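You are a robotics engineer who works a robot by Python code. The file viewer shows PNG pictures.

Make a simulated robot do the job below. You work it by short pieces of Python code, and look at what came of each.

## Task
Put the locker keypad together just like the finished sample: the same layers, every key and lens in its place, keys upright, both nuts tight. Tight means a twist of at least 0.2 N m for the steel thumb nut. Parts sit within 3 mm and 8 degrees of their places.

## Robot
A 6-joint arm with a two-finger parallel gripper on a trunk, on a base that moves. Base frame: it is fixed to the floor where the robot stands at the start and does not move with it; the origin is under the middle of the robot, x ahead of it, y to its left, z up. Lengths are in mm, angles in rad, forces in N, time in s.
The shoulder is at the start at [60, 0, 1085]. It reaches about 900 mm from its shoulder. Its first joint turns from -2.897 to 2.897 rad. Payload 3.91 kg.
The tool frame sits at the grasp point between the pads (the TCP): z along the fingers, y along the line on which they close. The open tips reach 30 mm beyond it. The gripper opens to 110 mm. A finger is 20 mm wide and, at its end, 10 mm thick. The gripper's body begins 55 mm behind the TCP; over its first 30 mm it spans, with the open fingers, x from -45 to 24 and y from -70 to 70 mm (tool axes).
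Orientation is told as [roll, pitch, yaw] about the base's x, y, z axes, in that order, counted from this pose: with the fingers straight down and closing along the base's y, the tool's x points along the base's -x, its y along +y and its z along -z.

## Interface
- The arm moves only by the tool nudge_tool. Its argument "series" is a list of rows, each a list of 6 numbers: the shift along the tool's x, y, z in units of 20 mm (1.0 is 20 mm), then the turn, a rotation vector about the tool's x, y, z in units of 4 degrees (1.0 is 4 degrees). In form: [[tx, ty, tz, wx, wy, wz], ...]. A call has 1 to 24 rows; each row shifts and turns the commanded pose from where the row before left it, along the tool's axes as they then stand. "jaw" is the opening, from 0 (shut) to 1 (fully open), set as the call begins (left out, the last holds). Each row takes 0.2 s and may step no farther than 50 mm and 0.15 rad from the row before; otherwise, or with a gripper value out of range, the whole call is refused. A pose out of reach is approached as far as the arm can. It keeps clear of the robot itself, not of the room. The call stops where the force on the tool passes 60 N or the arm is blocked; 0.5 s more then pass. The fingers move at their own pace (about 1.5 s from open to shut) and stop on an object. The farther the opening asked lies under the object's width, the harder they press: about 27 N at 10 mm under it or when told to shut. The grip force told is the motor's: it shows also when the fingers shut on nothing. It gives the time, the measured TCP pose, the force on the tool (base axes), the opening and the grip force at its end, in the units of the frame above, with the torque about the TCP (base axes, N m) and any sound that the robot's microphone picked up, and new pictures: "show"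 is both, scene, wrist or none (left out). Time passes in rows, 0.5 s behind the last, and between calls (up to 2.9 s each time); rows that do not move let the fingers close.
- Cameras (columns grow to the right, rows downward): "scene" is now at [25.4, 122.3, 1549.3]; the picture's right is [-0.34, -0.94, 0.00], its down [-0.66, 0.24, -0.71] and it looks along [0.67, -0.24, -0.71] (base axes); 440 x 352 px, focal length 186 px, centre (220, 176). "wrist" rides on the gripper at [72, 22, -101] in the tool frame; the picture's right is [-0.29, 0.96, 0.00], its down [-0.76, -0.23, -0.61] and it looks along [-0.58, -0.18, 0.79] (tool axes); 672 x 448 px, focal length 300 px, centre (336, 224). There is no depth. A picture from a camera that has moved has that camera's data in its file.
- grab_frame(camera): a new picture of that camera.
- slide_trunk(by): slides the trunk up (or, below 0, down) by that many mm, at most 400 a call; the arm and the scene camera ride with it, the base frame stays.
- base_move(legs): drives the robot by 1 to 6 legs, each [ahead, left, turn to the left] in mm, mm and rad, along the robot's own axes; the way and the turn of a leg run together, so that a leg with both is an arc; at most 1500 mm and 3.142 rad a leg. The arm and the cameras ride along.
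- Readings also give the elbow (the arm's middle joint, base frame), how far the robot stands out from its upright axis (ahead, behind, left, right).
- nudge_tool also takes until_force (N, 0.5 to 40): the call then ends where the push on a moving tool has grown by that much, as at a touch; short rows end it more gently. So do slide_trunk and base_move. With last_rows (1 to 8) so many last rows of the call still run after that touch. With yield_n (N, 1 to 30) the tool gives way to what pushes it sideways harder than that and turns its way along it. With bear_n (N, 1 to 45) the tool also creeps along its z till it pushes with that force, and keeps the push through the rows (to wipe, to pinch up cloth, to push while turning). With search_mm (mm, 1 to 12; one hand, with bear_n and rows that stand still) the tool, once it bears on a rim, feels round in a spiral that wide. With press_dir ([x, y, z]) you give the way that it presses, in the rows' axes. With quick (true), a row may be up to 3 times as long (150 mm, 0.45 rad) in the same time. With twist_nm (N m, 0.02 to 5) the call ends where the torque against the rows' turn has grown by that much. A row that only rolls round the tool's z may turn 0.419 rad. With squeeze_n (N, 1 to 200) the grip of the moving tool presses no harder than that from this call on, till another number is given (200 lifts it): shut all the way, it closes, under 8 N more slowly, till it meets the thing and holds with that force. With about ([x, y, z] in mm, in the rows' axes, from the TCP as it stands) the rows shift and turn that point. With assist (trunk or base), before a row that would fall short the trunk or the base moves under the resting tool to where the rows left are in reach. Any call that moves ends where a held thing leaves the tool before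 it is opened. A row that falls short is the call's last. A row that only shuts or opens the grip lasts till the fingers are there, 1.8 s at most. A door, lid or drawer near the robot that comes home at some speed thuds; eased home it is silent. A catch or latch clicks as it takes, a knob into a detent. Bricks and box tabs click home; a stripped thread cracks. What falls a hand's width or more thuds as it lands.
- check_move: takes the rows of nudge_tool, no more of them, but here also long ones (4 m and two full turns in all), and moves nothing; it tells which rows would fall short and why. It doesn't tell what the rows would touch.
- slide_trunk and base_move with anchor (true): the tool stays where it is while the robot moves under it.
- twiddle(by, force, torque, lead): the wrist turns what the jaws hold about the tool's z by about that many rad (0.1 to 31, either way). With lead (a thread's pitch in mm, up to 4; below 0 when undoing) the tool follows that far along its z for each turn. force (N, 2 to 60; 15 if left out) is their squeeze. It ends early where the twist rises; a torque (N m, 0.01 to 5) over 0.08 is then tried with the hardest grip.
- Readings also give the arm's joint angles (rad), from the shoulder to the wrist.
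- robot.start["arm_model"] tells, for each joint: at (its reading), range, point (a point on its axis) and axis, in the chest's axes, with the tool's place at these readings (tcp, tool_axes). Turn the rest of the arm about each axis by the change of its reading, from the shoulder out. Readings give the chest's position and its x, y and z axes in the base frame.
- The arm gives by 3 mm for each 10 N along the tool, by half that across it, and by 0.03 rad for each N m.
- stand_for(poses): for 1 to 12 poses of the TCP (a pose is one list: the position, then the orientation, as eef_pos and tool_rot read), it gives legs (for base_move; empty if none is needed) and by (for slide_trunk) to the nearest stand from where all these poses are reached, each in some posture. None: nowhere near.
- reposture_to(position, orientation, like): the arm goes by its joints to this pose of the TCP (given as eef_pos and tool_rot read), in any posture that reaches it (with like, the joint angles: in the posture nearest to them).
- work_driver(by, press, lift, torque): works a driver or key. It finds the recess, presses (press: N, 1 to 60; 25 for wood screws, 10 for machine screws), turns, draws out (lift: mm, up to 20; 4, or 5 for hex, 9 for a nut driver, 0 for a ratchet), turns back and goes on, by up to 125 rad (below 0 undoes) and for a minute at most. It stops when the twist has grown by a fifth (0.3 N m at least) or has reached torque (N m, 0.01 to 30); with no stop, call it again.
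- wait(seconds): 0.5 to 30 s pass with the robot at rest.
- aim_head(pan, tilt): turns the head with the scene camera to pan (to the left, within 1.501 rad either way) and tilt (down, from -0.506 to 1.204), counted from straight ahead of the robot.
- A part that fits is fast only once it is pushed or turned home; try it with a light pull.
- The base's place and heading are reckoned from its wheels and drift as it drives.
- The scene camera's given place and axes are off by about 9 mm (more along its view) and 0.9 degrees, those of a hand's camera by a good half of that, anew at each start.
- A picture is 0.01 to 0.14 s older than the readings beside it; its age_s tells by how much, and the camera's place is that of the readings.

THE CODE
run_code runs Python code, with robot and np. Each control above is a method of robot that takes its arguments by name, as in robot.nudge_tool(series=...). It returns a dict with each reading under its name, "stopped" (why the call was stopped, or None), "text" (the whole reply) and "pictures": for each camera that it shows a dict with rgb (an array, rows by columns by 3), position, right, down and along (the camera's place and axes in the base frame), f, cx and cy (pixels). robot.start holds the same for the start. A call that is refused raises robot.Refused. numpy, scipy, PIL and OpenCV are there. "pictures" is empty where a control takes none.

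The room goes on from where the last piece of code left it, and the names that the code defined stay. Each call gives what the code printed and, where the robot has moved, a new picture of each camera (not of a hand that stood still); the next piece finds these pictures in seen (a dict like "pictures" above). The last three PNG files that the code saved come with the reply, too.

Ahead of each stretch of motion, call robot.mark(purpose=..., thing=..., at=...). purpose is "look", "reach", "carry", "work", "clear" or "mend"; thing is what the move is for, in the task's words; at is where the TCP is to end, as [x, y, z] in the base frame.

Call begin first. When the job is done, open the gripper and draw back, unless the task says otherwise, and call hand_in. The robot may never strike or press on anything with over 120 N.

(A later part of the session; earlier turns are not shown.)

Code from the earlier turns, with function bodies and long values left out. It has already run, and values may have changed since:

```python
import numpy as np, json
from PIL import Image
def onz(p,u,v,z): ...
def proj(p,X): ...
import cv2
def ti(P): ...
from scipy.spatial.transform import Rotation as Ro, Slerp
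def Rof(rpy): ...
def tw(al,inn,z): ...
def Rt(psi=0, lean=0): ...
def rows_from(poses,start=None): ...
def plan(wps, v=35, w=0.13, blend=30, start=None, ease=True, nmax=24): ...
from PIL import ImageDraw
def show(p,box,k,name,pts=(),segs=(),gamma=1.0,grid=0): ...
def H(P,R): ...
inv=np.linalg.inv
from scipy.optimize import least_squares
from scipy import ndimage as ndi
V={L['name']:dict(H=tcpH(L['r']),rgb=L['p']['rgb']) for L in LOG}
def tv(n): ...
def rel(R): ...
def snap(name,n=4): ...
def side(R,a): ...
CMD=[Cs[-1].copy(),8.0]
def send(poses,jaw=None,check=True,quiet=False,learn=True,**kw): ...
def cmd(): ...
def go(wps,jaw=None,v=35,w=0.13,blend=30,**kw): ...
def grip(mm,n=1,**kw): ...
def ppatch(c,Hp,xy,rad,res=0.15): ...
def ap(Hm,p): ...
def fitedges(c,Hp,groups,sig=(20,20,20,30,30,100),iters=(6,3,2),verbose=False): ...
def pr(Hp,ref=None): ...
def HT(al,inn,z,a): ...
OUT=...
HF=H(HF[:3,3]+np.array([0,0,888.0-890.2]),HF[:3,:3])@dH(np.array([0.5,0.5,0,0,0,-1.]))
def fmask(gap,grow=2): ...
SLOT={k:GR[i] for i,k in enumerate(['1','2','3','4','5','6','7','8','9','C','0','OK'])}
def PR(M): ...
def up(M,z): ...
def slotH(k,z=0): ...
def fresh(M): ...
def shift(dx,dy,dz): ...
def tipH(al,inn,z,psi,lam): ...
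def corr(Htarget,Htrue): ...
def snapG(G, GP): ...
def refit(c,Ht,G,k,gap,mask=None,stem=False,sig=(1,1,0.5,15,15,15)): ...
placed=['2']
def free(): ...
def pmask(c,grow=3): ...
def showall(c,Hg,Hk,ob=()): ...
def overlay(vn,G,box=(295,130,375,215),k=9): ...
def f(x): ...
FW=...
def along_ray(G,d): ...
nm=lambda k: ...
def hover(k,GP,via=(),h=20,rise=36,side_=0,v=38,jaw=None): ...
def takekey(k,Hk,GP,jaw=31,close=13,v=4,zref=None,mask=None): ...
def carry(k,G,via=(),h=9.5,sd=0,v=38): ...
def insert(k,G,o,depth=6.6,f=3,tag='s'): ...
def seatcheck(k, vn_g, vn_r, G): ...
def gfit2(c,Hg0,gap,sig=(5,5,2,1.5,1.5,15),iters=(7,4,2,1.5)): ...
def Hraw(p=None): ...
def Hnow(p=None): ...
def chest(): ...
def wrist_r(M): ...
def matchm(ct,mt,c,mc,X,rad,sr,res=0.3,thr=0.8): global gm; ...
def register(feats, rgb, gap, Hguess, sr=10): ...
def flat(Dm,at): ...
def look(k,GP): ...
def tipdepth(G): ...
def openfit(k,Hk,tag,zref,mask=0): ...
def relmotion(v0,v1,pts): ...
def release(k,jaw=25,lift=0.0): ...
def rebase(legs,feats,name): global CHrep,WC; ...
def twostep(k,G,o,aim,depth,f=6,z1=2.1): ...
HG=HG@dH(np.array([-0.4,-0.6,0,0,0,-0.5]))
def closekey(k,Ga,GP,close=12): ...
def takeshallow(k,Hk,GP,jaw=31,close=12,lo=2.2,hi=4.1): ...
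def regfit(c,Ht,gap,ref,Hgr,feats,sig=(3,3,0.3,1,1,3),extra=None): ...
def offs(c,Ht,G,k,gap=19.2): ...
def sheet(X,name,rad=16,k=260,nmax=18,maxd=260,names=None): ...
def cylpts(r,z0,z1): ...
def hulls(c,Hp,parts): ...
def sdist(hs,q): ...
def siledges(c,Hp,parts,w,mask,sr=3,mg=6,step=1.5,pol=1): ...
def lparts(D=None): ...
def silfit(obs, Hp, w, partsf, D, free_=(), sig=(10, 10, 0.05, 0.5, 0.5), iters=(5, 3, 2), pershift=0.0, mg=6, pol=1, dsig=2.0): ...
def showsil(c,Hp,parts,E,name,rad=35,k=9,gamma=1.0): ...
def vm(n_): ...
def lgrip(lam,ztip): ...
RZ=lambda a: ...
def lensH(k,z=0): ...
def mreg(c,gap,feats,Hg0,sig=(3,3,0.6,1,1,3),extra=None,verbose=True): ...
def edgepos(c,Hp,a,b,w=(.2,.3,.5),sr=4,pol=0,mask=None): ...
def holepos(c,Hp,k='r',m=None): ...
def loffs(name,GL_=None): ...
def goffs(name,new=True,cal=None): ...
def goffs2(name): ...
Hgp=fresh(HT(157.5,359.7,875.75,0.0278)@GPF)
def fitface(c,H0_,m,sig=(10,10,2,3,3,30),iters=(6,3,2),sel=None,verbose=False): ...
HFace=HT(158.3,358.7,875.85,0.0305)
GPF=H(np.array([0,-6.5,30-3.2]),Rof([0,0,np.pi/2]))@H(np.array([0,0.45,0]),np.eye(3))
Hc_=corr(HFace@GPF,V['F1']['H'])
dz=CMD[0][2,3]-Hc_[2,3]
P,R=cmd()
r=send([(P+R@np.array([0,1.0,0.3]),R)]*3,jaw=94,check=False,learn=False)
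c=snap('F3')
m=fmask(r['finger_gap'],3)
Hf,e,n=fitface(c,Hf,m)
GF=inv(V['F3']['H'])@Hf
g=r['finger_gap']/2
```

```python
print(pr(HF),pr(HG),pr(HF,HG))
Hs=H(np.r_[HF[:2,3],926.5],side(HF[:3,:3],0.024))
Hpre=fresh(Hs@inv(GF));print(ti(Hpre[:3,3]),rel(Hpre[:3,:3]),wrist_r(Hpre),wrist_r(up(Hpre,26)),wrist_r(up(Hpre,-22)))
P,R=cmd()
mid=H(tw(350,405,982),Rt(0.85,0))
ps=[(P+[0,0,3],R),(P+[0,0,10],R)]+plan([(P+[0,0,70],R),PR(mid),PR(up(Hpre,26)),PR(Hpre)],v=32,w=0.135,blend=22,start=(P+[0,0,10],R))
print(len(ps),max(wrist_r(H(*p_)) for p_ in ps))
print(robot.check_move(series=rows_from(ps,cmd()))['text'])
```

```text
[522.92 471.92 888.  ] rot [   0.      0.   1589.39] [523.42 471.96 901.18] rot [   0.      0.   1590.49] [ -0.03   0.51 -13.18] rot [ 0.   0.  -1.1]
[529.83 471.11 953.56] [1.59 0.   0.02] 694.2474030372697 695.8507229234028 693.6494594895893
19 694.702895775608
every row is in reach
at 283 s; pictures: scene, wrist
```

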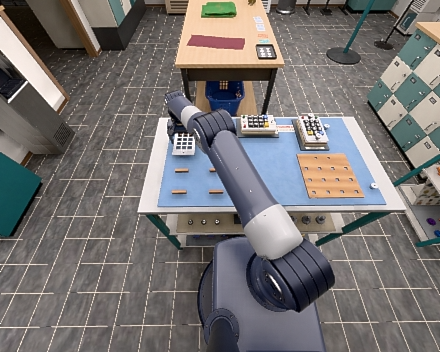

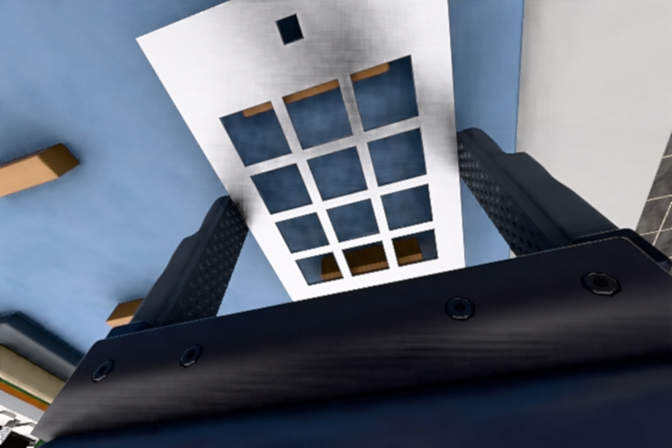

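```python
Hs=H(np.r_[HF[:2,3],926.5],side(HF[:3,:3],0.03));Hpre=fresh(Hs@inv(GF))
robot.mark(purpose="carry",thing="face plate",at=[*up(Hpre,-21)[:3,3]])
ps=[(P+[0,0,3],R),(P+[0,0,10],R)]+plan([(P+[0,0,70],R),PR(mid),PR(up(Hpre,26)),PR(Hpre)],v=30,w=0.125,blend=22,start=(P+[0,0,10],R))
r=send(ps)
c=snap('F4');Ht=V['F4']['H'];m=fmask(r['finger_gap'],3)
Hf,e,n=fitface(c,Ht@GF,m,sig=(2,2,2,20,20,10),iters=(3,2,2));print(pr(Hf,HF),e,n,'moved in hand',pr(Hf,Ht@GF))
print('holes in shell frame',ap(inv(HF)@Ht@GF,[[0,-70.8,0],[0,70.8,0]]))
show(c,(100,0,560,320),3,'a.png',segs=[(proj(c,ap(Ht@GF,a)),proj(c,ap(Ht@GF,b))) for a,b in FW+OUT])
Image.fromarray(np.clip(ppatch(c,Ht@GF,(0,-70.8),8,0.025),0,255).astype(np.uint8)).save('b.png')
```

```text
t 287.7 T [531.48 472.51 953.08] psi,leanU,leanN 1.5849 0.0021 0.0212 F(U,N,z) [-0.27 -0.35 -0.8 ] M [-0.03  0.01  0.  ] gap 102.9 25.3 stop None q4 0.122 q7 -1.63
  err UNz [ 1.65  1.56 -0.48] rot [-5.36  0.73 -2.84]
[ 1.4  -1.67 37.97] rot [ -1.63 -25.88  -2.7 ] 0.19964355340863935 1033 moved in hand [-0.01 -0.01 -0.05] rot [-1.89 -1.23  0.15]
holes in shell frame [[  1.2  -72.46  38.  ]
 [  1.6   69.14  38.04]]
at 288 s; pictures: scene, wrist, a.png, b.png
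```

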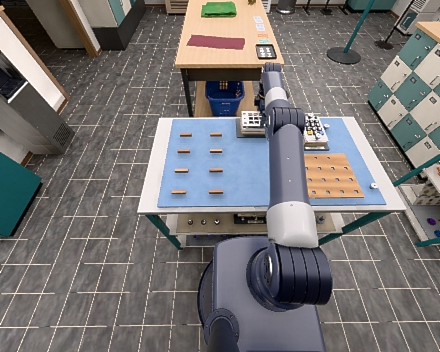

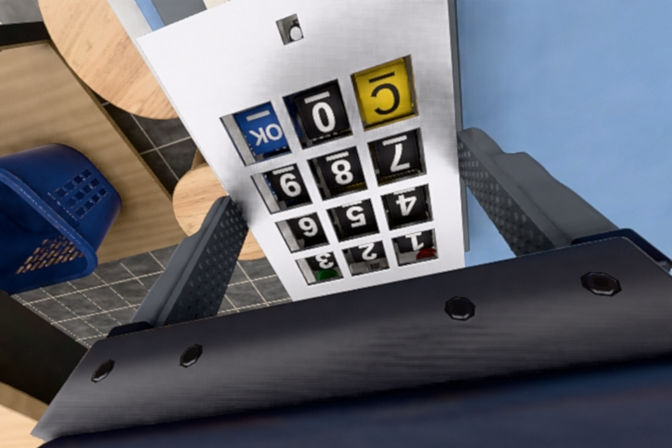

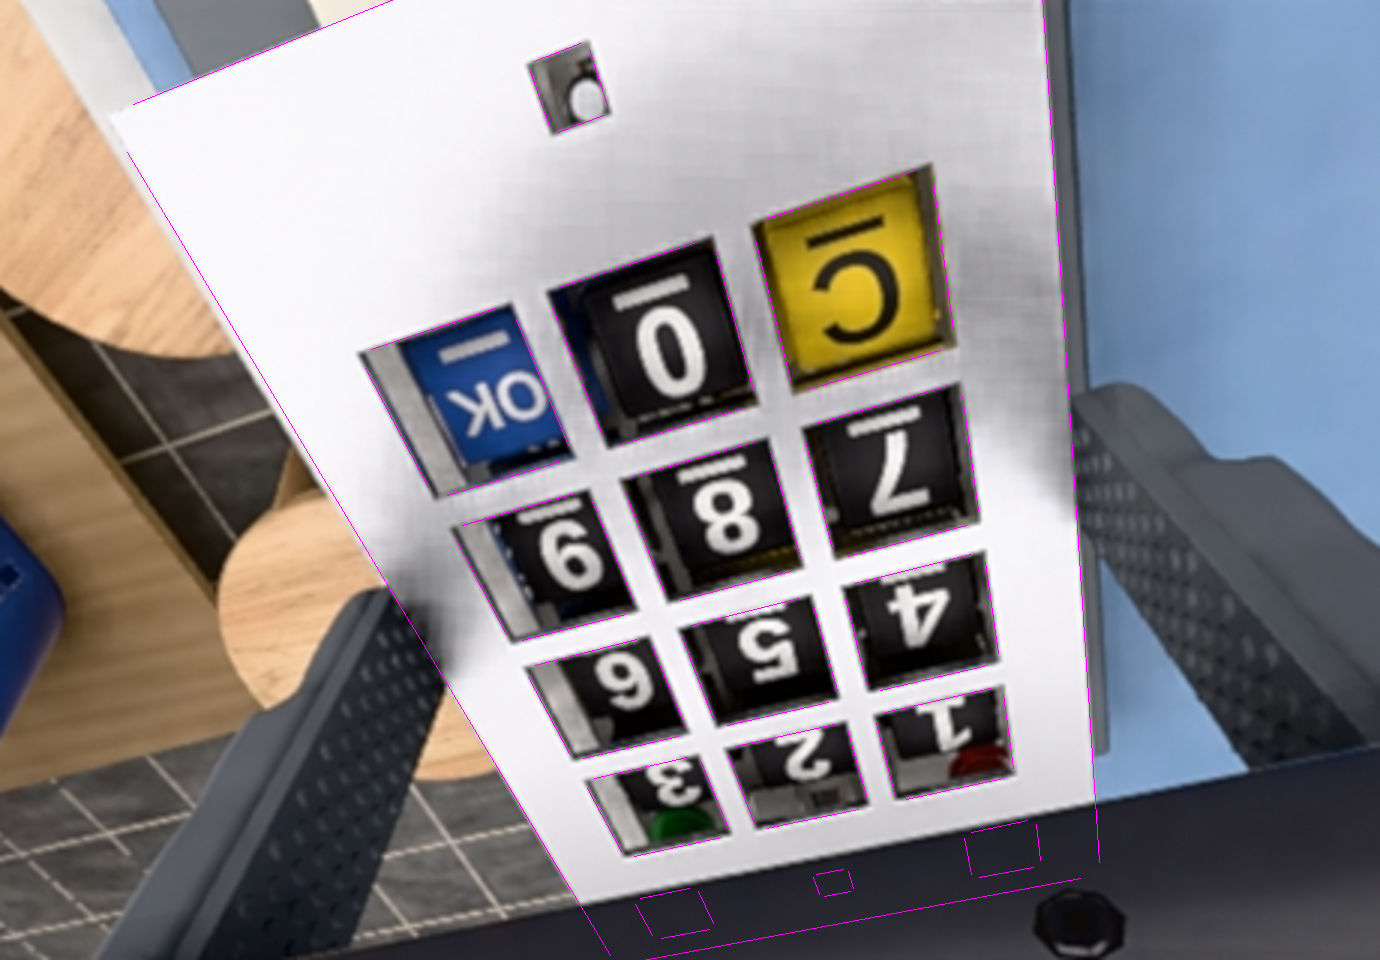

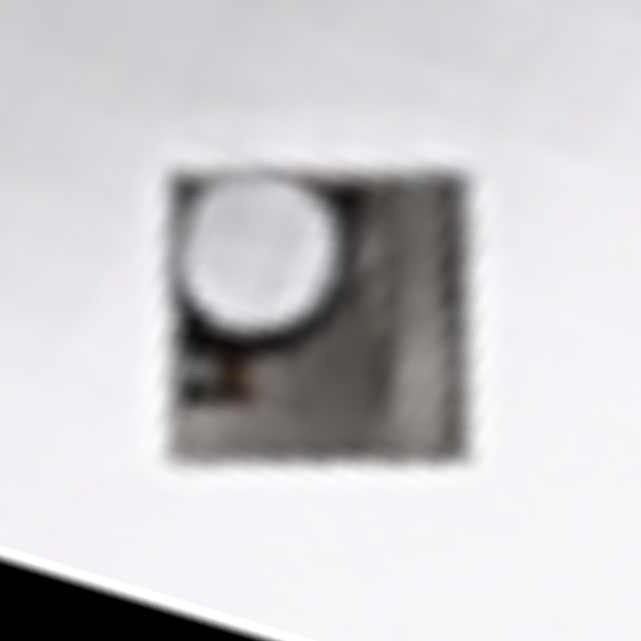

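```python
ZT=919.5;ZKT=901.18+15.2
cr=tv('Lgr');Hz=lambda z:H(np.r_[HF[:2,3],z],HF[:3,:3])
S=Image.new('RGB',(1200,600))
for i,y_ in enumerate((70.8,-70.8)): S.paste(Image.fromarray(np.clip(ppatch(cr,Hz(ZT),(0,y_),7.5,0.025),0,255).astype(np.uint8)),(600*i,0))
S.save('a.png')
def glyphs(c,Hface,verbose=True):
    A_,B_=[],[]
    for k in['C','0','OK','7','8','9','4','5','6']:
        xy=SLOT[k][:2]+[0,1.5];t=ppatch(cr,Hz(ZKT),xy,4.5,0.15).mean(2);im=ppatch(c,Hz(ZKT),xy,8.1,0.15).mean(2)
        cc=cv2.matchTemplate(im,t,cv2.TM_CCOEFF_NORMED);j,i=np.unravel_index(cc.argmax(),cc.shape)
        if not(0<i<cc.shape[1]-1 and 0<j<cc.shape[0]-1) or cc.max()<0.8: continue
        di=0.5*(cc[j,i-1]-cc[j,i+1])/(cc[j,i-1]-2*cc[j,i]+cc[j,i+1]);dj=0.5*(cc[j-1,i]-cc[j+1,i])/(cc[j-1,i]-2*cc[j,i]+cc[j+1,i])
        d=np.array([i+di-(cc.shape[1]-1)/2,-(j+dj-(cc.shape[0]-1)/2)])*0.15;A_.append(xy);B_.append(d)
        if verbose: print(k,d.round(2),round(float(cc.max()),2))
    A_,B_=np.array(A_),np.array(B_)
    so=least_squares(lambda x:(np.c_[x[0]-x[2]*A_[:,1]+x[3]*A_[:,0],x[1]+x[2]*A_[:,0]+x[3]*A_[:,1]]-B_).ravel()/0.1,np.zeros(4),loss='soft_l1');print('keys shift, yaw, scale',so.x[:2],(so.x[2:]*1000).round(1));return so.x
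def foffs(name,new=True):
    c=snap(name) if new else tv(name);Ht=V[name]['H'];Hf=Ht@GF
    g=ppatch(c,Hf,(0,-70.8),3.3,0.05).mean(2);th=(np.percentile(g,97)+np.percentile(g,10))/2+15
    b=cv2.morphologyEx((g>th).astype(np.uint8),cv2.MORPH_OPEN,cv2.getStructuringElement(cv2.MORPH_ELLIPSE,(31,31)));lab,nl=ndi.label(b);k=np.bincount(lab[lab>0]).argmax();j,i=ndi.center_of_mass(lab==k)
    X=ap(Hf,[(i-66)*0.05,-70.8-(j-66)*0.05,0]);u=proj(c,X);Sx=onz(c,u[0],u[1],ZT)
    hn,hf=ap(inv(HF)@Hf,[[0,-70.8,-0.8],[0,70.8,-0.8]]);st=ap(inv(HF),Sx)
    print('stud tip',st,'dia %.1f'%(2*np.sqrt((lab==k).sum()/np.pi)*0.05),'near hole from stud',hn-st,'far hole',hf,pr(Hf,HF))
    Image.fromarray(np.clip(ppatch(c,Hf,(0,-70.8),8,0.025),0,255).astype(np.uint8)).save('b.png');return hn-st
o=foffs('F4',False);x=glyphs(c,Ht@GF)
```

```text
stud tip [  0.66 -70.54  31.5 ] dia 3.7 near hole from stud [ 0.57 -1.92  5.7 ] far hole [ 1.62 69.14 37.24] [ 1.4  -1.66 38.02] rot [  0.26 -24.65  -2.85]
0 [ 0.12 -0.2 ] 0.98
OK [ 0.21 -0.26] 0.95
7 [ 0.03 -0.36] 0.99
8 [ 0.11 -0.21] 0.98
9 [ 0.19 -0.26] 0.97
4 [ 0.09 -0.18] 0.97
5 [ 0.11 -0.21] 0.98
6 [ 0.2 -0.2] 0.97
keys shift, yaw, scale [ 0.13 -0.22] [0.3 1.7]
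at 288 s; pictures: a.png, b.png
```

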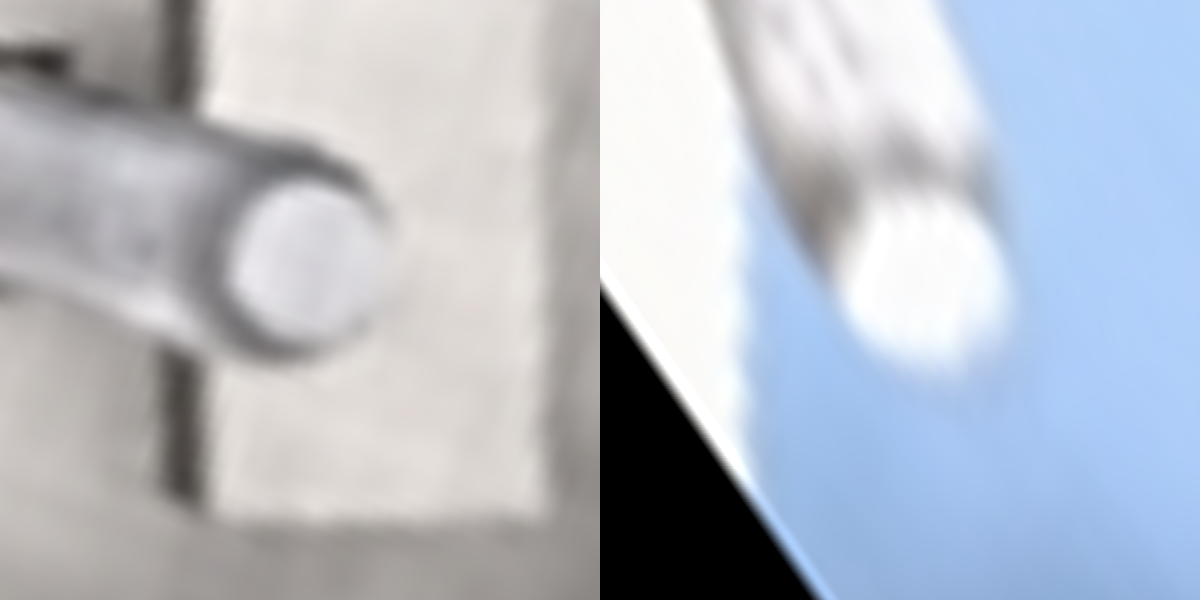

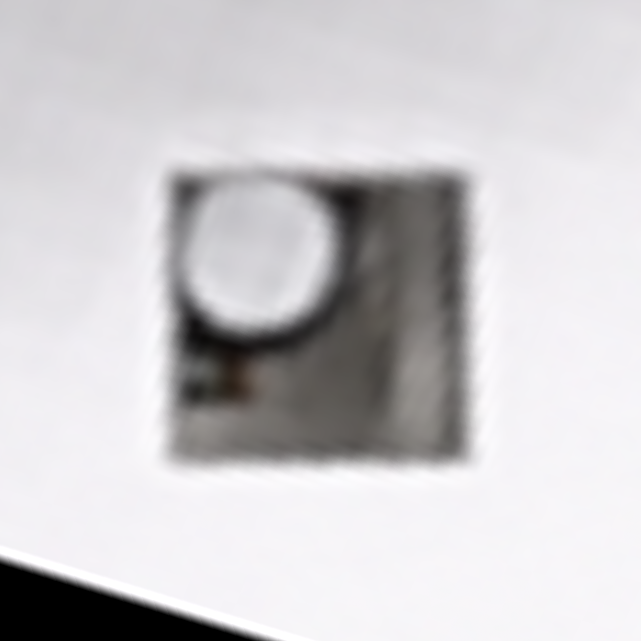

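```python
def fshift(dx,dy,dz,a=0):
    C_=CMD[0];cen=(C_@GF)[:3,3];Rz=Ro.from_rotvec([0,0,a]).as_matrix()
    return cen+Rz@(C_[:3,3]-cen)+HF[:3,:3]@np.array([dx,dy,dz]),Rz@C_[:3,:3]
r=send([fshift(-0.5,1.0,-0.8,0.003),fshift(-0.7,1.45,-2.8,0.004)],learn=False)
o=foffs('F5');x=glyphs(tv('F5'),None,False)
```

```text
t 288.4 T [528.7  471.81 950.88] psi,leanU,leanN 1.5949 0.0013 0.0207 F(U,N,z) [-0.65  0.33 -0.5 ] M [ 0.01 -0.    0.02] gap 102.9 25.3 stop None q4 0.131 q7 -1.64
  err UNz [-0.03  1.24  0.22] rot [-4.81  1.19  3.77]
stud tip [  0.45 -69.69  31.5 ] dia 4.0 near hole from stud [0.75 0.06 3.47] far hole [ 0.18 71.96 35.1 ] [ 0.67  1.16 35.83] rot [  0.92 -24.14   7.17]
keys shift, yaw, scale [-0.13  0.4 ] [ 1.1 -0.2]
at 288 s; pictures: scene, wrist, b.png
```

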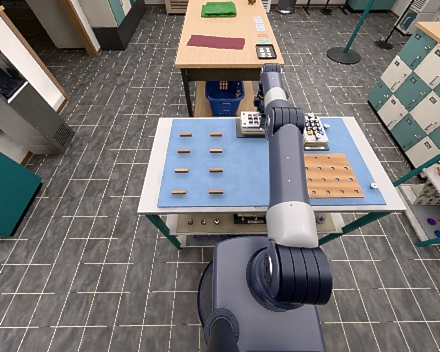

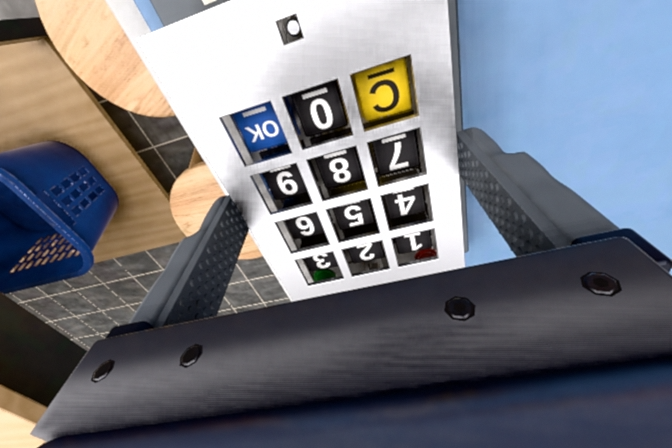

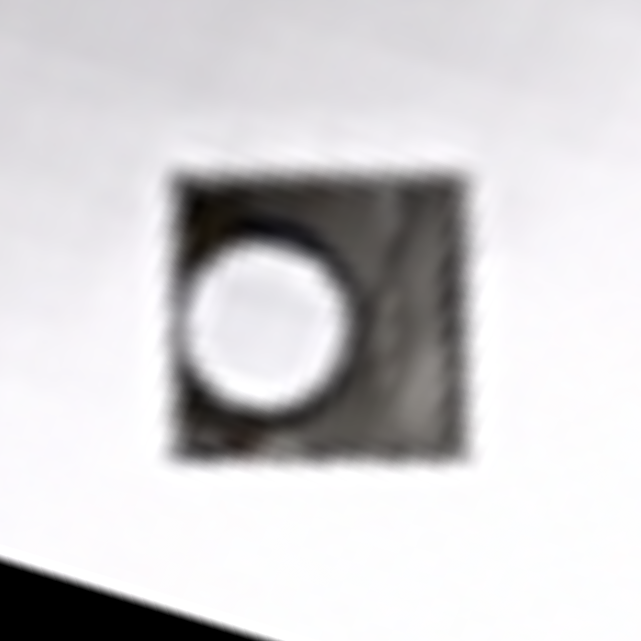

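```python
r=send([fshift(-0.4,0,-0.6),fshift(-0.5,0,-2.0),fshift(-0.5,0,-3.8),fshift(-0.5,0,-5.3)],learn=False)
o=foffs('F6');c=tv('F6');Ht=V['F6']['H'];m=fmask(r['finger_gap'],3)
Hf,e,n=fitface(c,Ht@GF,m,sig=(2,2,2,20,20,10),iters=(3,2,2));print(e,n,'moved in hand',pr(Hf,Ht@GF))
show(c,(190,0,480,300),3.4,'a.png')
```

```text
t 289.4 T [529.4  471.35 943.36] psi,leanU,leanN 1.5946 0.0013 0.0198 F(U,N,z) [-0.31 -0.04 -0.9 ] M [-0.02  0.    0.01] gap 102.9 25.4 stop None q4 0.148 q7 -1.64
  err UNz [ 0.66  1.29 -2.  ] rot [-5.72  1.15  3.5 ]
stud tip [  0.67 -69.8   31.5 ] dia 4.3 near hole from stud [ 0.02 -0.53 -4.05] far hole [-0.29 71.27 27.57] [ 0.18  0.47 28.31] rot [  0.9  -23.23   6.9 ]
0.14869269294507287 1033 moved in hand [ 0.02  0.06 -0.19] rot [-1.22  3.69  0.42]
at 289 s; pictures: scene, wrist, b.png, a.png
```

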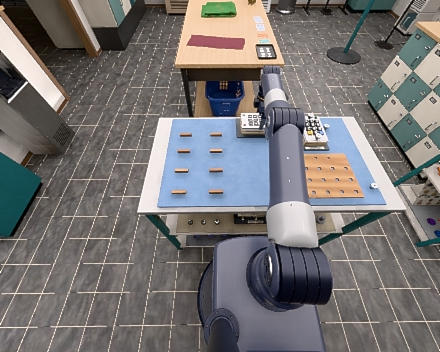

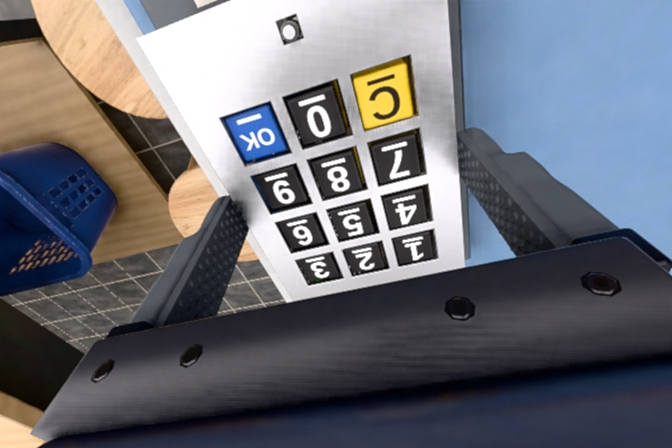

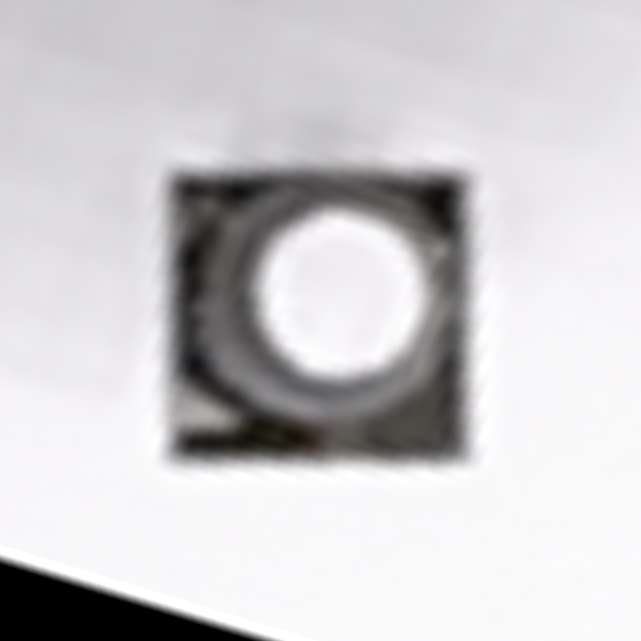

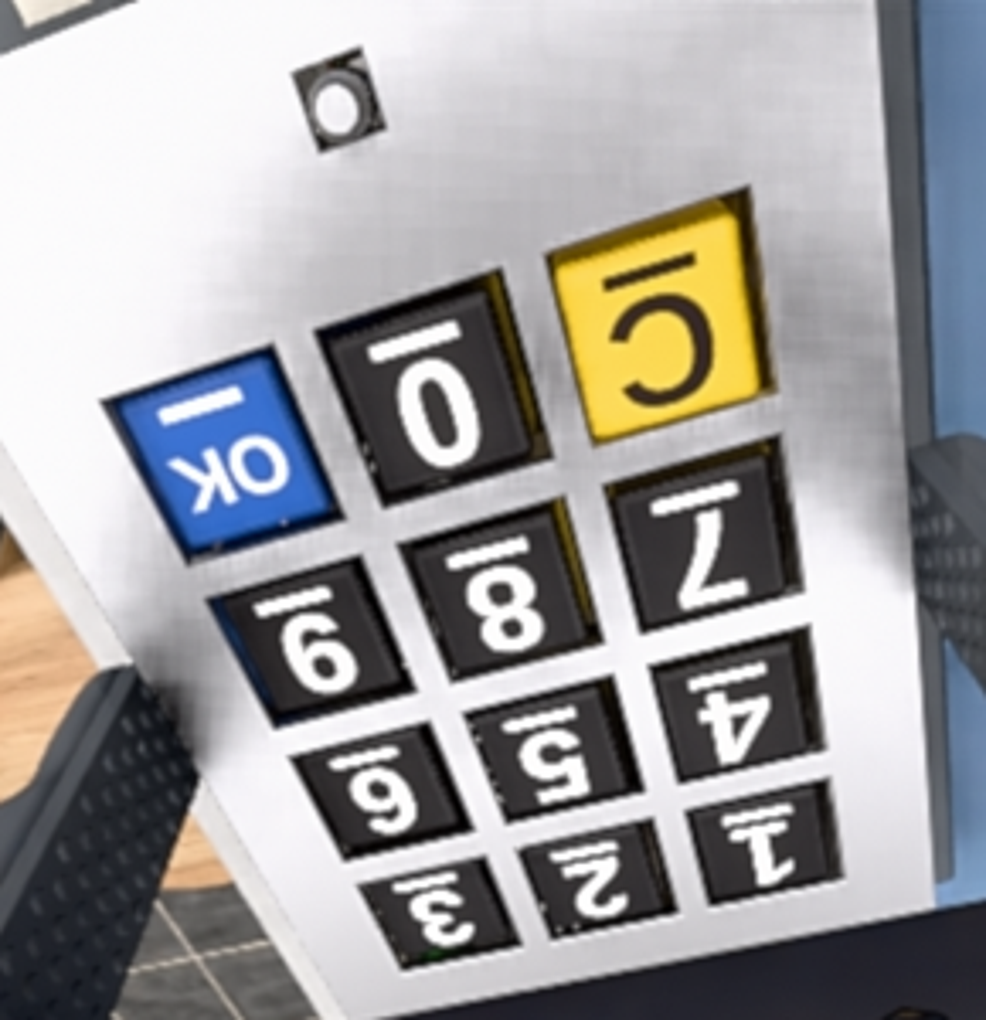

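```python
r=send([fshift(0,0.2,z) for z in(-1.0,-2.5,-4.5,-6.5,-8.0)],learn=False)
c=snap('F7');Ht=V['F7']['H'];m=fmask(r['finger_gap'],3)
Hf,e,n=fitface(c,Ht@GF,m,sig=(2,2,2,20,20,10),iters=(3,2,2),sel=FW[-4:]);print(e,n,'moved in hand',pr(Hf,Ht@GF),'over guide',pr(Ht@GF,HG))
show(c,(120,0,520,300),3.4,'a.png')
```

```text
t 290.8 T [529.27 470.66 936.4 ] psi,leanU,leanN 1.5953 -0.0002 0.0196 F(U,N,z) [-0.43 -1.14 -0.2 ] M [-0.07  0.02  0.  ] gap 102.9 25.0 stop None q4 0.152 q7 -1.64
  err UNz [ 0.73  0.6  -0.97] rot [-5.96  2.68  4.14]
0.09561047909320643 136 moved in hand [-0.3   0.09 -0.47] rot [-0.91 -9.08  1.28] over guide [-0.55  1.16  8.17] rot [  2.43 -23.03   6.4 ]
at 291 s; pictures: scene, wrist, a.png
```

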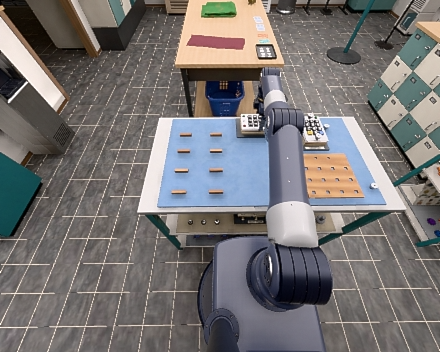

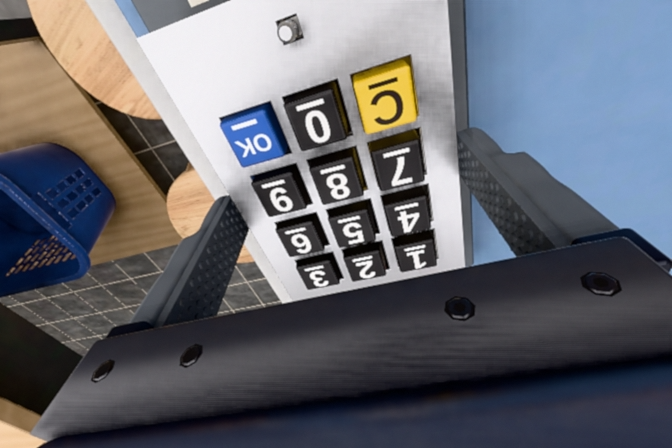

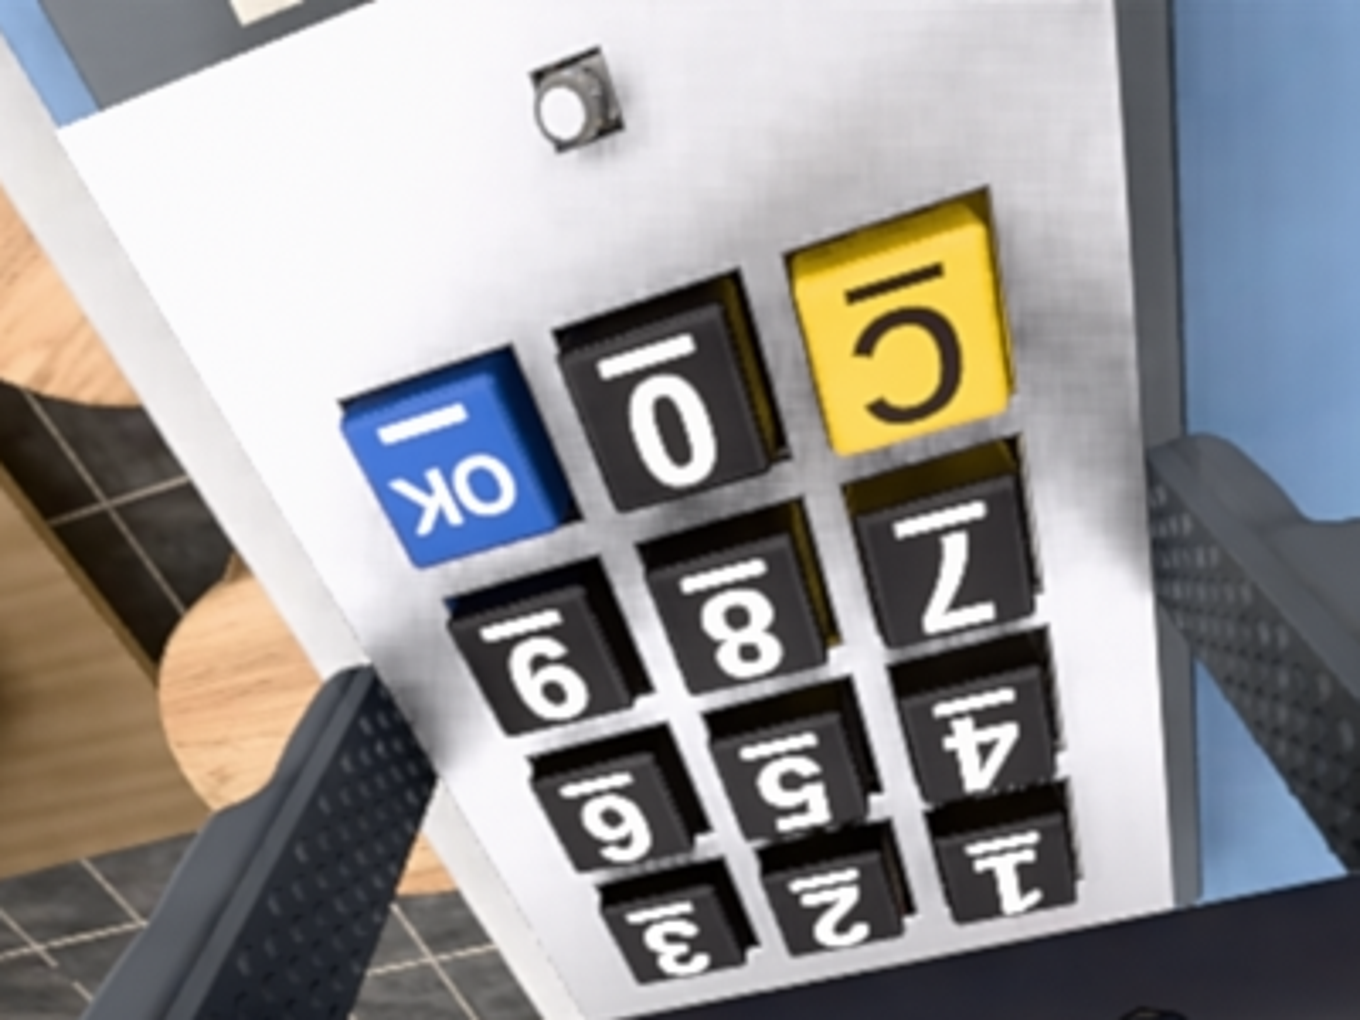

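```python
r=send([fshift(0.2,0,-1.0),fshift(0.3,0,-2.2)],learn=False)
print(pr(Hnow()@GF,HG))
robot.mark(purpose="clear",thing="face plate",at=[*(cmd()[0]+[0,0,45])])
r=grip(110)
c=snap('F8');Ht=V['F8']['H'];m=fmask(r['finger_gap'],3)
Hf,e,n=fitedges(c,HG@H(np.array([0,0,4.2]),np.eye(3)),[(OUT[:3],dict(step=4,pol=0,mask=m,mg=6)),(FW[-4:],dict(step=2,pol=1,mask=m,mg=6))],sig=(2,2,2,20,20,10),iters=(4,2,2));print(e,n,'over guide',pr(Hf,HG))
show(c,(120,0,520,300),3.4,'a.png',segs=[(proj(c,ap(Hf,a)),proj(c,ap(Hf,b))) for a,b in FW[-4:]+OUT])
```

```text
t 291.4 T [529.53 470.82 935.01] psi,leanU,leanN 1.5946 0.0028 0.0199 F(U,N,z) [ 0.65  0.18 -0.1 ] M [-0.02 -0.08 -0.02] gap 102.9 25.2 stop None q4 0.147 q7 -1.63
  err UNz [ 1.    0.45 -0.15] rot [-5.63 -0.33  3.43]
[-0.39  0.81  6.76] rot [ -0.59 -23.29   5.77]
t 291.9 T [528.68 471.18 934.72] psi,leanU,leanN 1.5945 0.0040 0.0271 F(U,N,z) [ 0.59  0.39 -0.1 ] M [-0.01  0.02  0.  ] gap 109.9 0.1 stop None q4 0.175 q7 -1.63
  | mean force: [-0.31, 0.1, -0.29]
  err UNz [ 0.15  0.81 -0.44] rot [ 1.58 -1.53  3.35]
0.18829288098634622 184 over guide [-0.48  1.14  4.65] rot [ -4.69 -12.86   5.33]
at 292 s; pictures: scene, wrist, a.png
```

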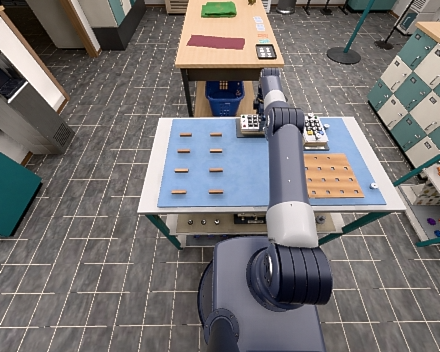

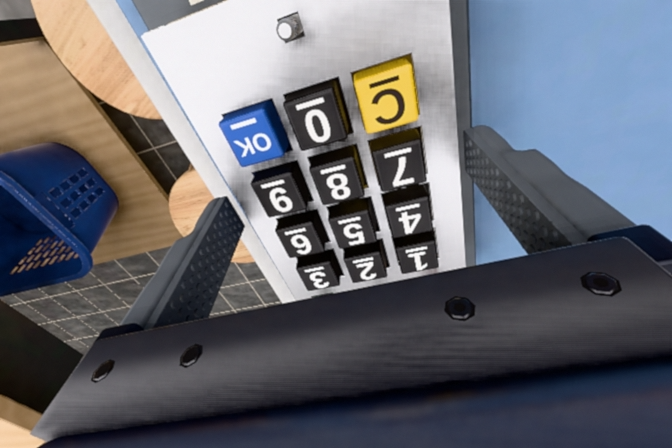

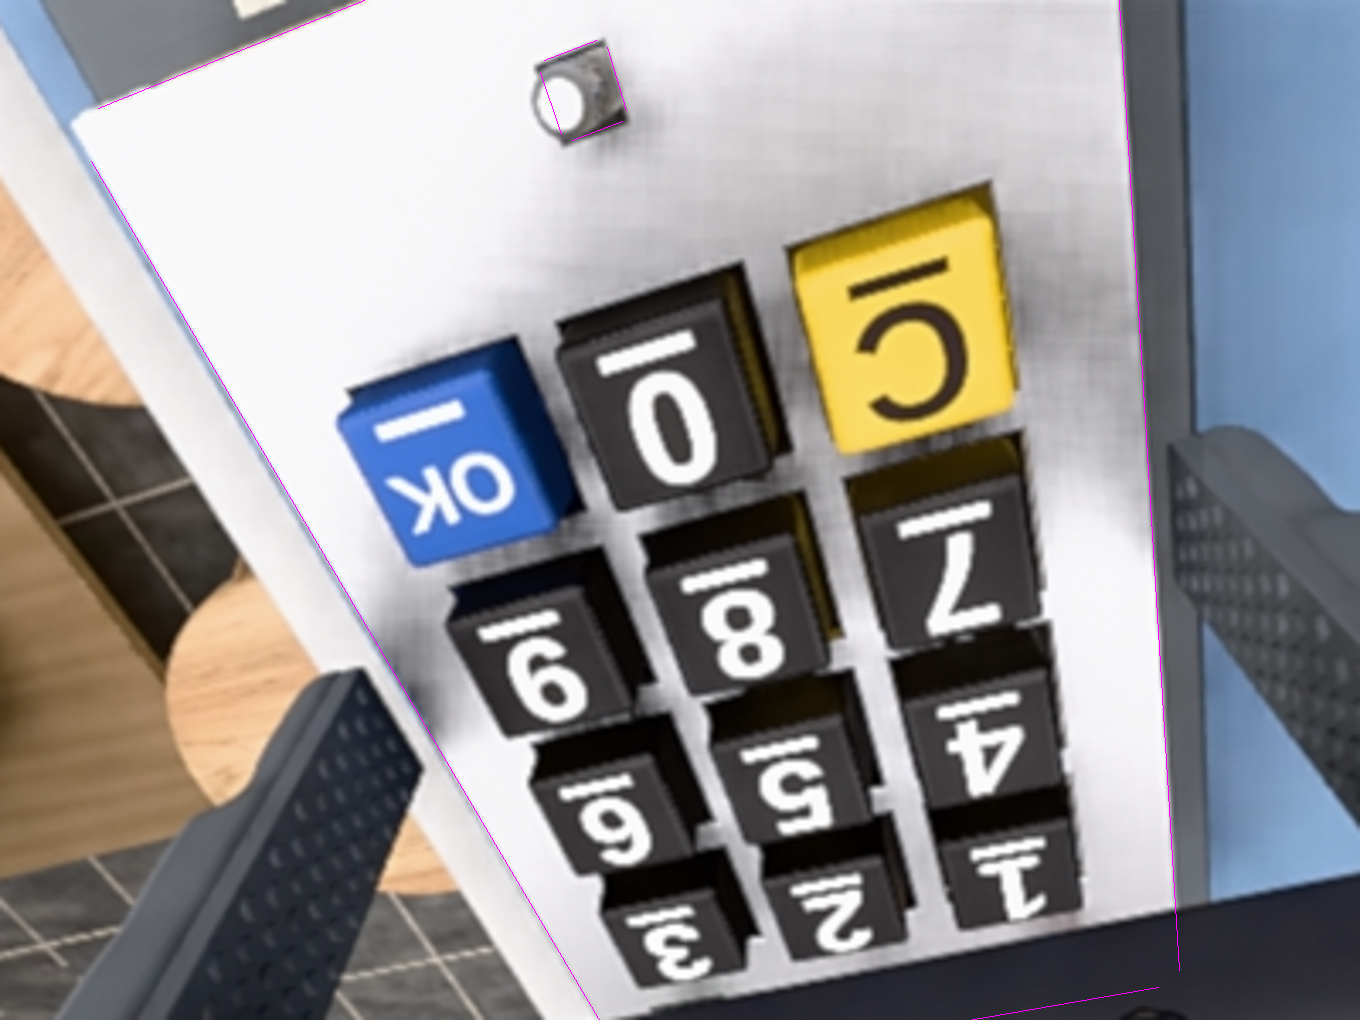

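```python
placed.append('face')
N1=tw(987,126.5,869);N2=tw(889.8,481.1,869)
print(sheet(N1,'a.png',rad=22,k=270,maxd=420,nmax=6));print(sheet(N2,'b.png',rad=22,k=270,maxd=420,nmax=6))
```

```text
['k7a', 'k7g', 'k7h']
['k9g', 'k9a', 'k9h', 'k5a', 'k5g', 'k5h']
at 292 s; pictures: a.png, b.png
```

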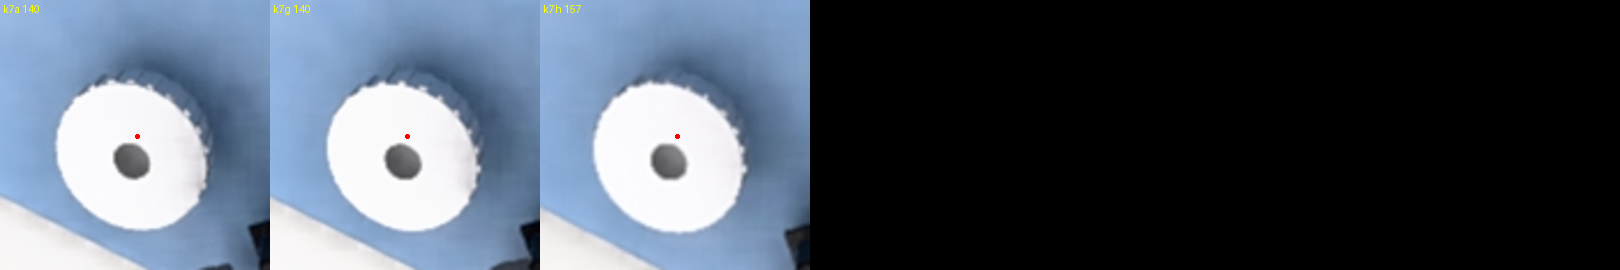

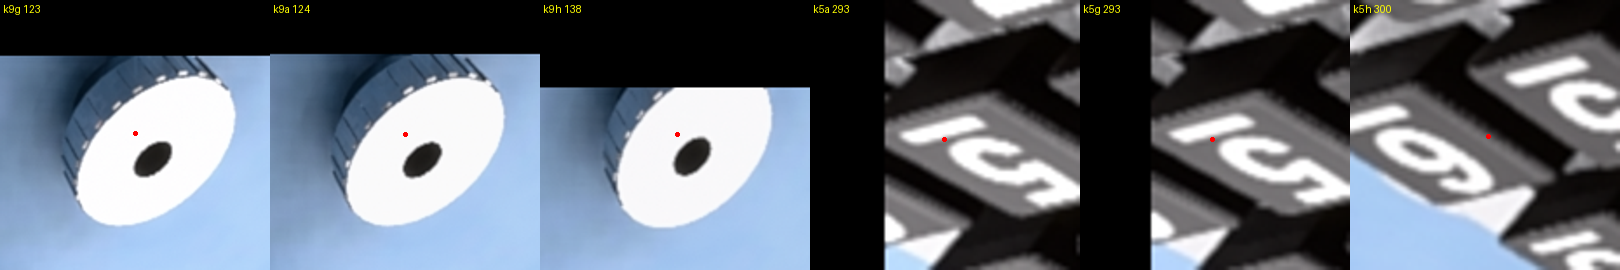

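```python
def sheet2(X,name,rad,k=270,nmax=12,maxd=700,minang=0):
    out=[]
    for n_,v in V.items():
        c=tv(n_);d=(X-c['position']);w=d@c['along']
        if w<=0: continue
        u=proj(c,X)
        if not(10<u[0]<662 and 10<u[1]<438): continue
        gap=v['r']['finger_gap'] if v.get('r') else 110
        if fmask(gap,1)[int(u[1]),int(u[0])] or np.linalg.norm(d)>maxd: continue
        ang=np.degrees(np.arccos(-d[2]/np.linalg.norm(d)))
        if ang<minang: continue
        if any(np.linalg.norm(c['position']-o[2]['position'])<25 for o in out): continue
        out.append((np.linalg.norm(d),n_,c,u,w,ang))
    out.sort(key=lambda t:t[0]);out=out[:nmax]
    S=Image.new('RGB',(6*k,k*max(1,(len(out)+5)//6)))
    for i,(d,n_,c,u,w,ang) in enumerate(out):
        h=rad*c['f']/w*1.15;box=(int(u[0]-h),int(u[1]-h),int(u[0]-h)+int(2*h),int(u[1]-h)+int(2*h))
        im=show(c,box,k/int(2*h),None,pts=[u]);ImageDraw.Draw(im).text((3,3),f"{n_} {d:.0f} {ang:.0f}",fill=(255,0,0));S.paste(im,(k*(i%6),k*(i//6)))
    S.save(name);return [o[1] for o in out]
print(sheet2(N1,'a.png',24));print(sheet2(tw(790,360,917),'b.png',30));print(sheet2(tw(788,500,917),'c.png',30))
```

```text
['k7h', 'W3', 'kCp']
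['W5', 'W4', 'B2', 'W8', 'W3']
['k5h', 'k0p', 'W6', 'k7p', 'W7']
at 292 s; pictures: a.png, b.png, c.png
```

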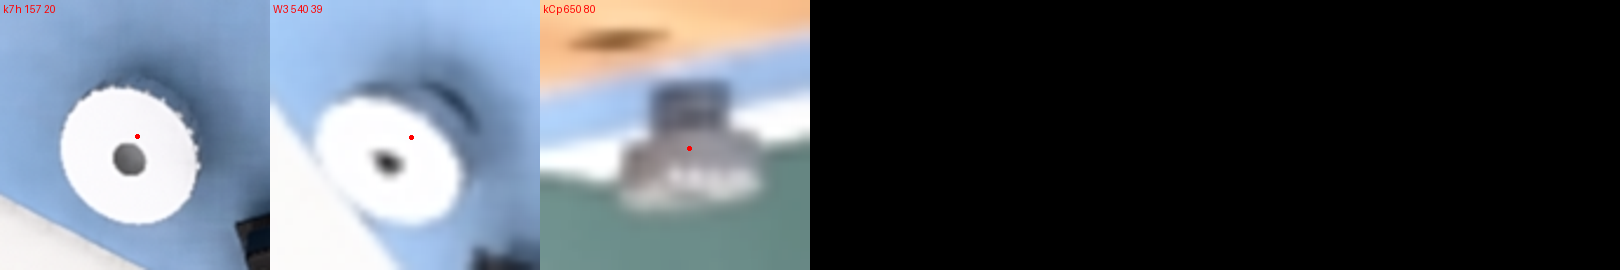

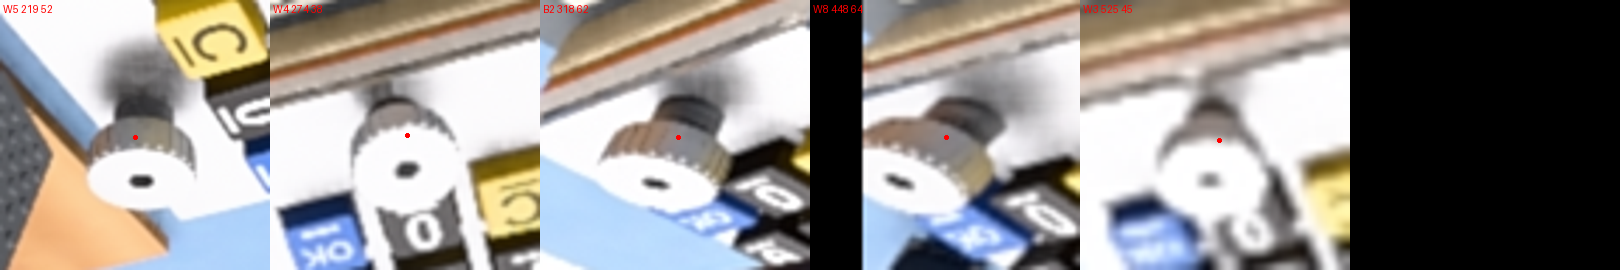

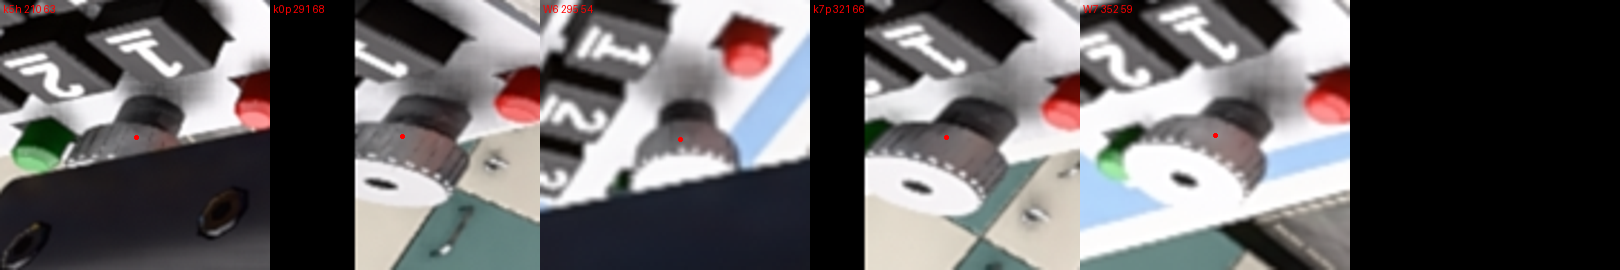

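```python
ND=dict(rh=13.0,hh=10.0,rc=7.0,H=23.0,ri=3.0)   # frame: top centre
def nparts(D=None):
    D=D or ND;return [(D['rh'],-D['hh'],0),(D['rc'],-D['H'],0)]
disc=lambda D:[(D['rh'],-0.01,0)]
bore=lambda D:[(D['ri'],-0.01,0)]
for z in(879,881.7):
    for n_ in['k7h','k7a']:
        cc,m_=vm(n_);u=proj(cc,tw(987,126.5,878.5));H0_=H(onz(cc,u[0],u[1],z),np.eye(3))
        Hb,Db,e,E,_=silfit([(cc,m_)],H0_,(.3,.59,.11),bore,ND,free_=('ri',),iters=(6,3,2))
        Hd,Dd,e2,E2,_=silfit([(cc,m_)],Hb,(1,0,0),disc,ND,free_=('rh',),iters=(5,3,2),pol=-1)
        print(z,n_,ti(Hb[:3,3]),round(Db['ri'],2),round(e,2),'|',ti(Hd[:3,3]),round(Dd['rh'],2),round(e2,2))
# side views
cc=tv('kCp');S=Image.new('RGB',(1600,800))
Hn=H(tw(987,126.5,881.7),np.eye(3))
S.paste(showsil(cc,Hn,nparts(),[],None,rad=25,k=16),(0,0))
Hs1=H(tw(788,500,928.7),np.eye(3));S.paste(showsil(tv('k7p'),Hs1,nparts(),[],None,rad=50,k=8),(800,0));S.save('a.png')
for X,ns in((tw(987,126.5,880),['k7h','k7a','W3']),(tw(889.8,481.1,879),['k9h','k9a','W4','B0'])):
    obs=[]
    for n_ in ns:
        cc,m_=vm(n_);u=proj(cc,X);print(n_,u, np.linalg.norm(cc['position']-X).round())
```

```text
879 k7h [988.25 127.32 879.  ] 3.14 0.05 | [988.24 127.32 879.  ] 13.07 0.09
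879 k7a [987.47 127.81 879.  ] 3.14 0.05 | [987.47 127.81 879.  ] 13.01 0.13
881.7 k7h [987.19 127.36 881.7 ] 3.08 0.05 | [987.19 127.36 881.7 ] 12.82 0.09
881.7 k7a [986.27 127.87 881.7 ] 3.07 0.05 | [986.27 127.87 881.7 ] 12.72 0.13
k7h [266.27 117.47] 147.0
k7a [257.1  129.11] 130.0
W3 [153.38 165.54] 532.0
k9h [473.42  38.42] 130.0
k9a [495.5   63.36] 116.0
W4 [331.97 292.94] 397.0
B0 [311.3  323.12] 522.0
at 292 s; pictures: a.png
```

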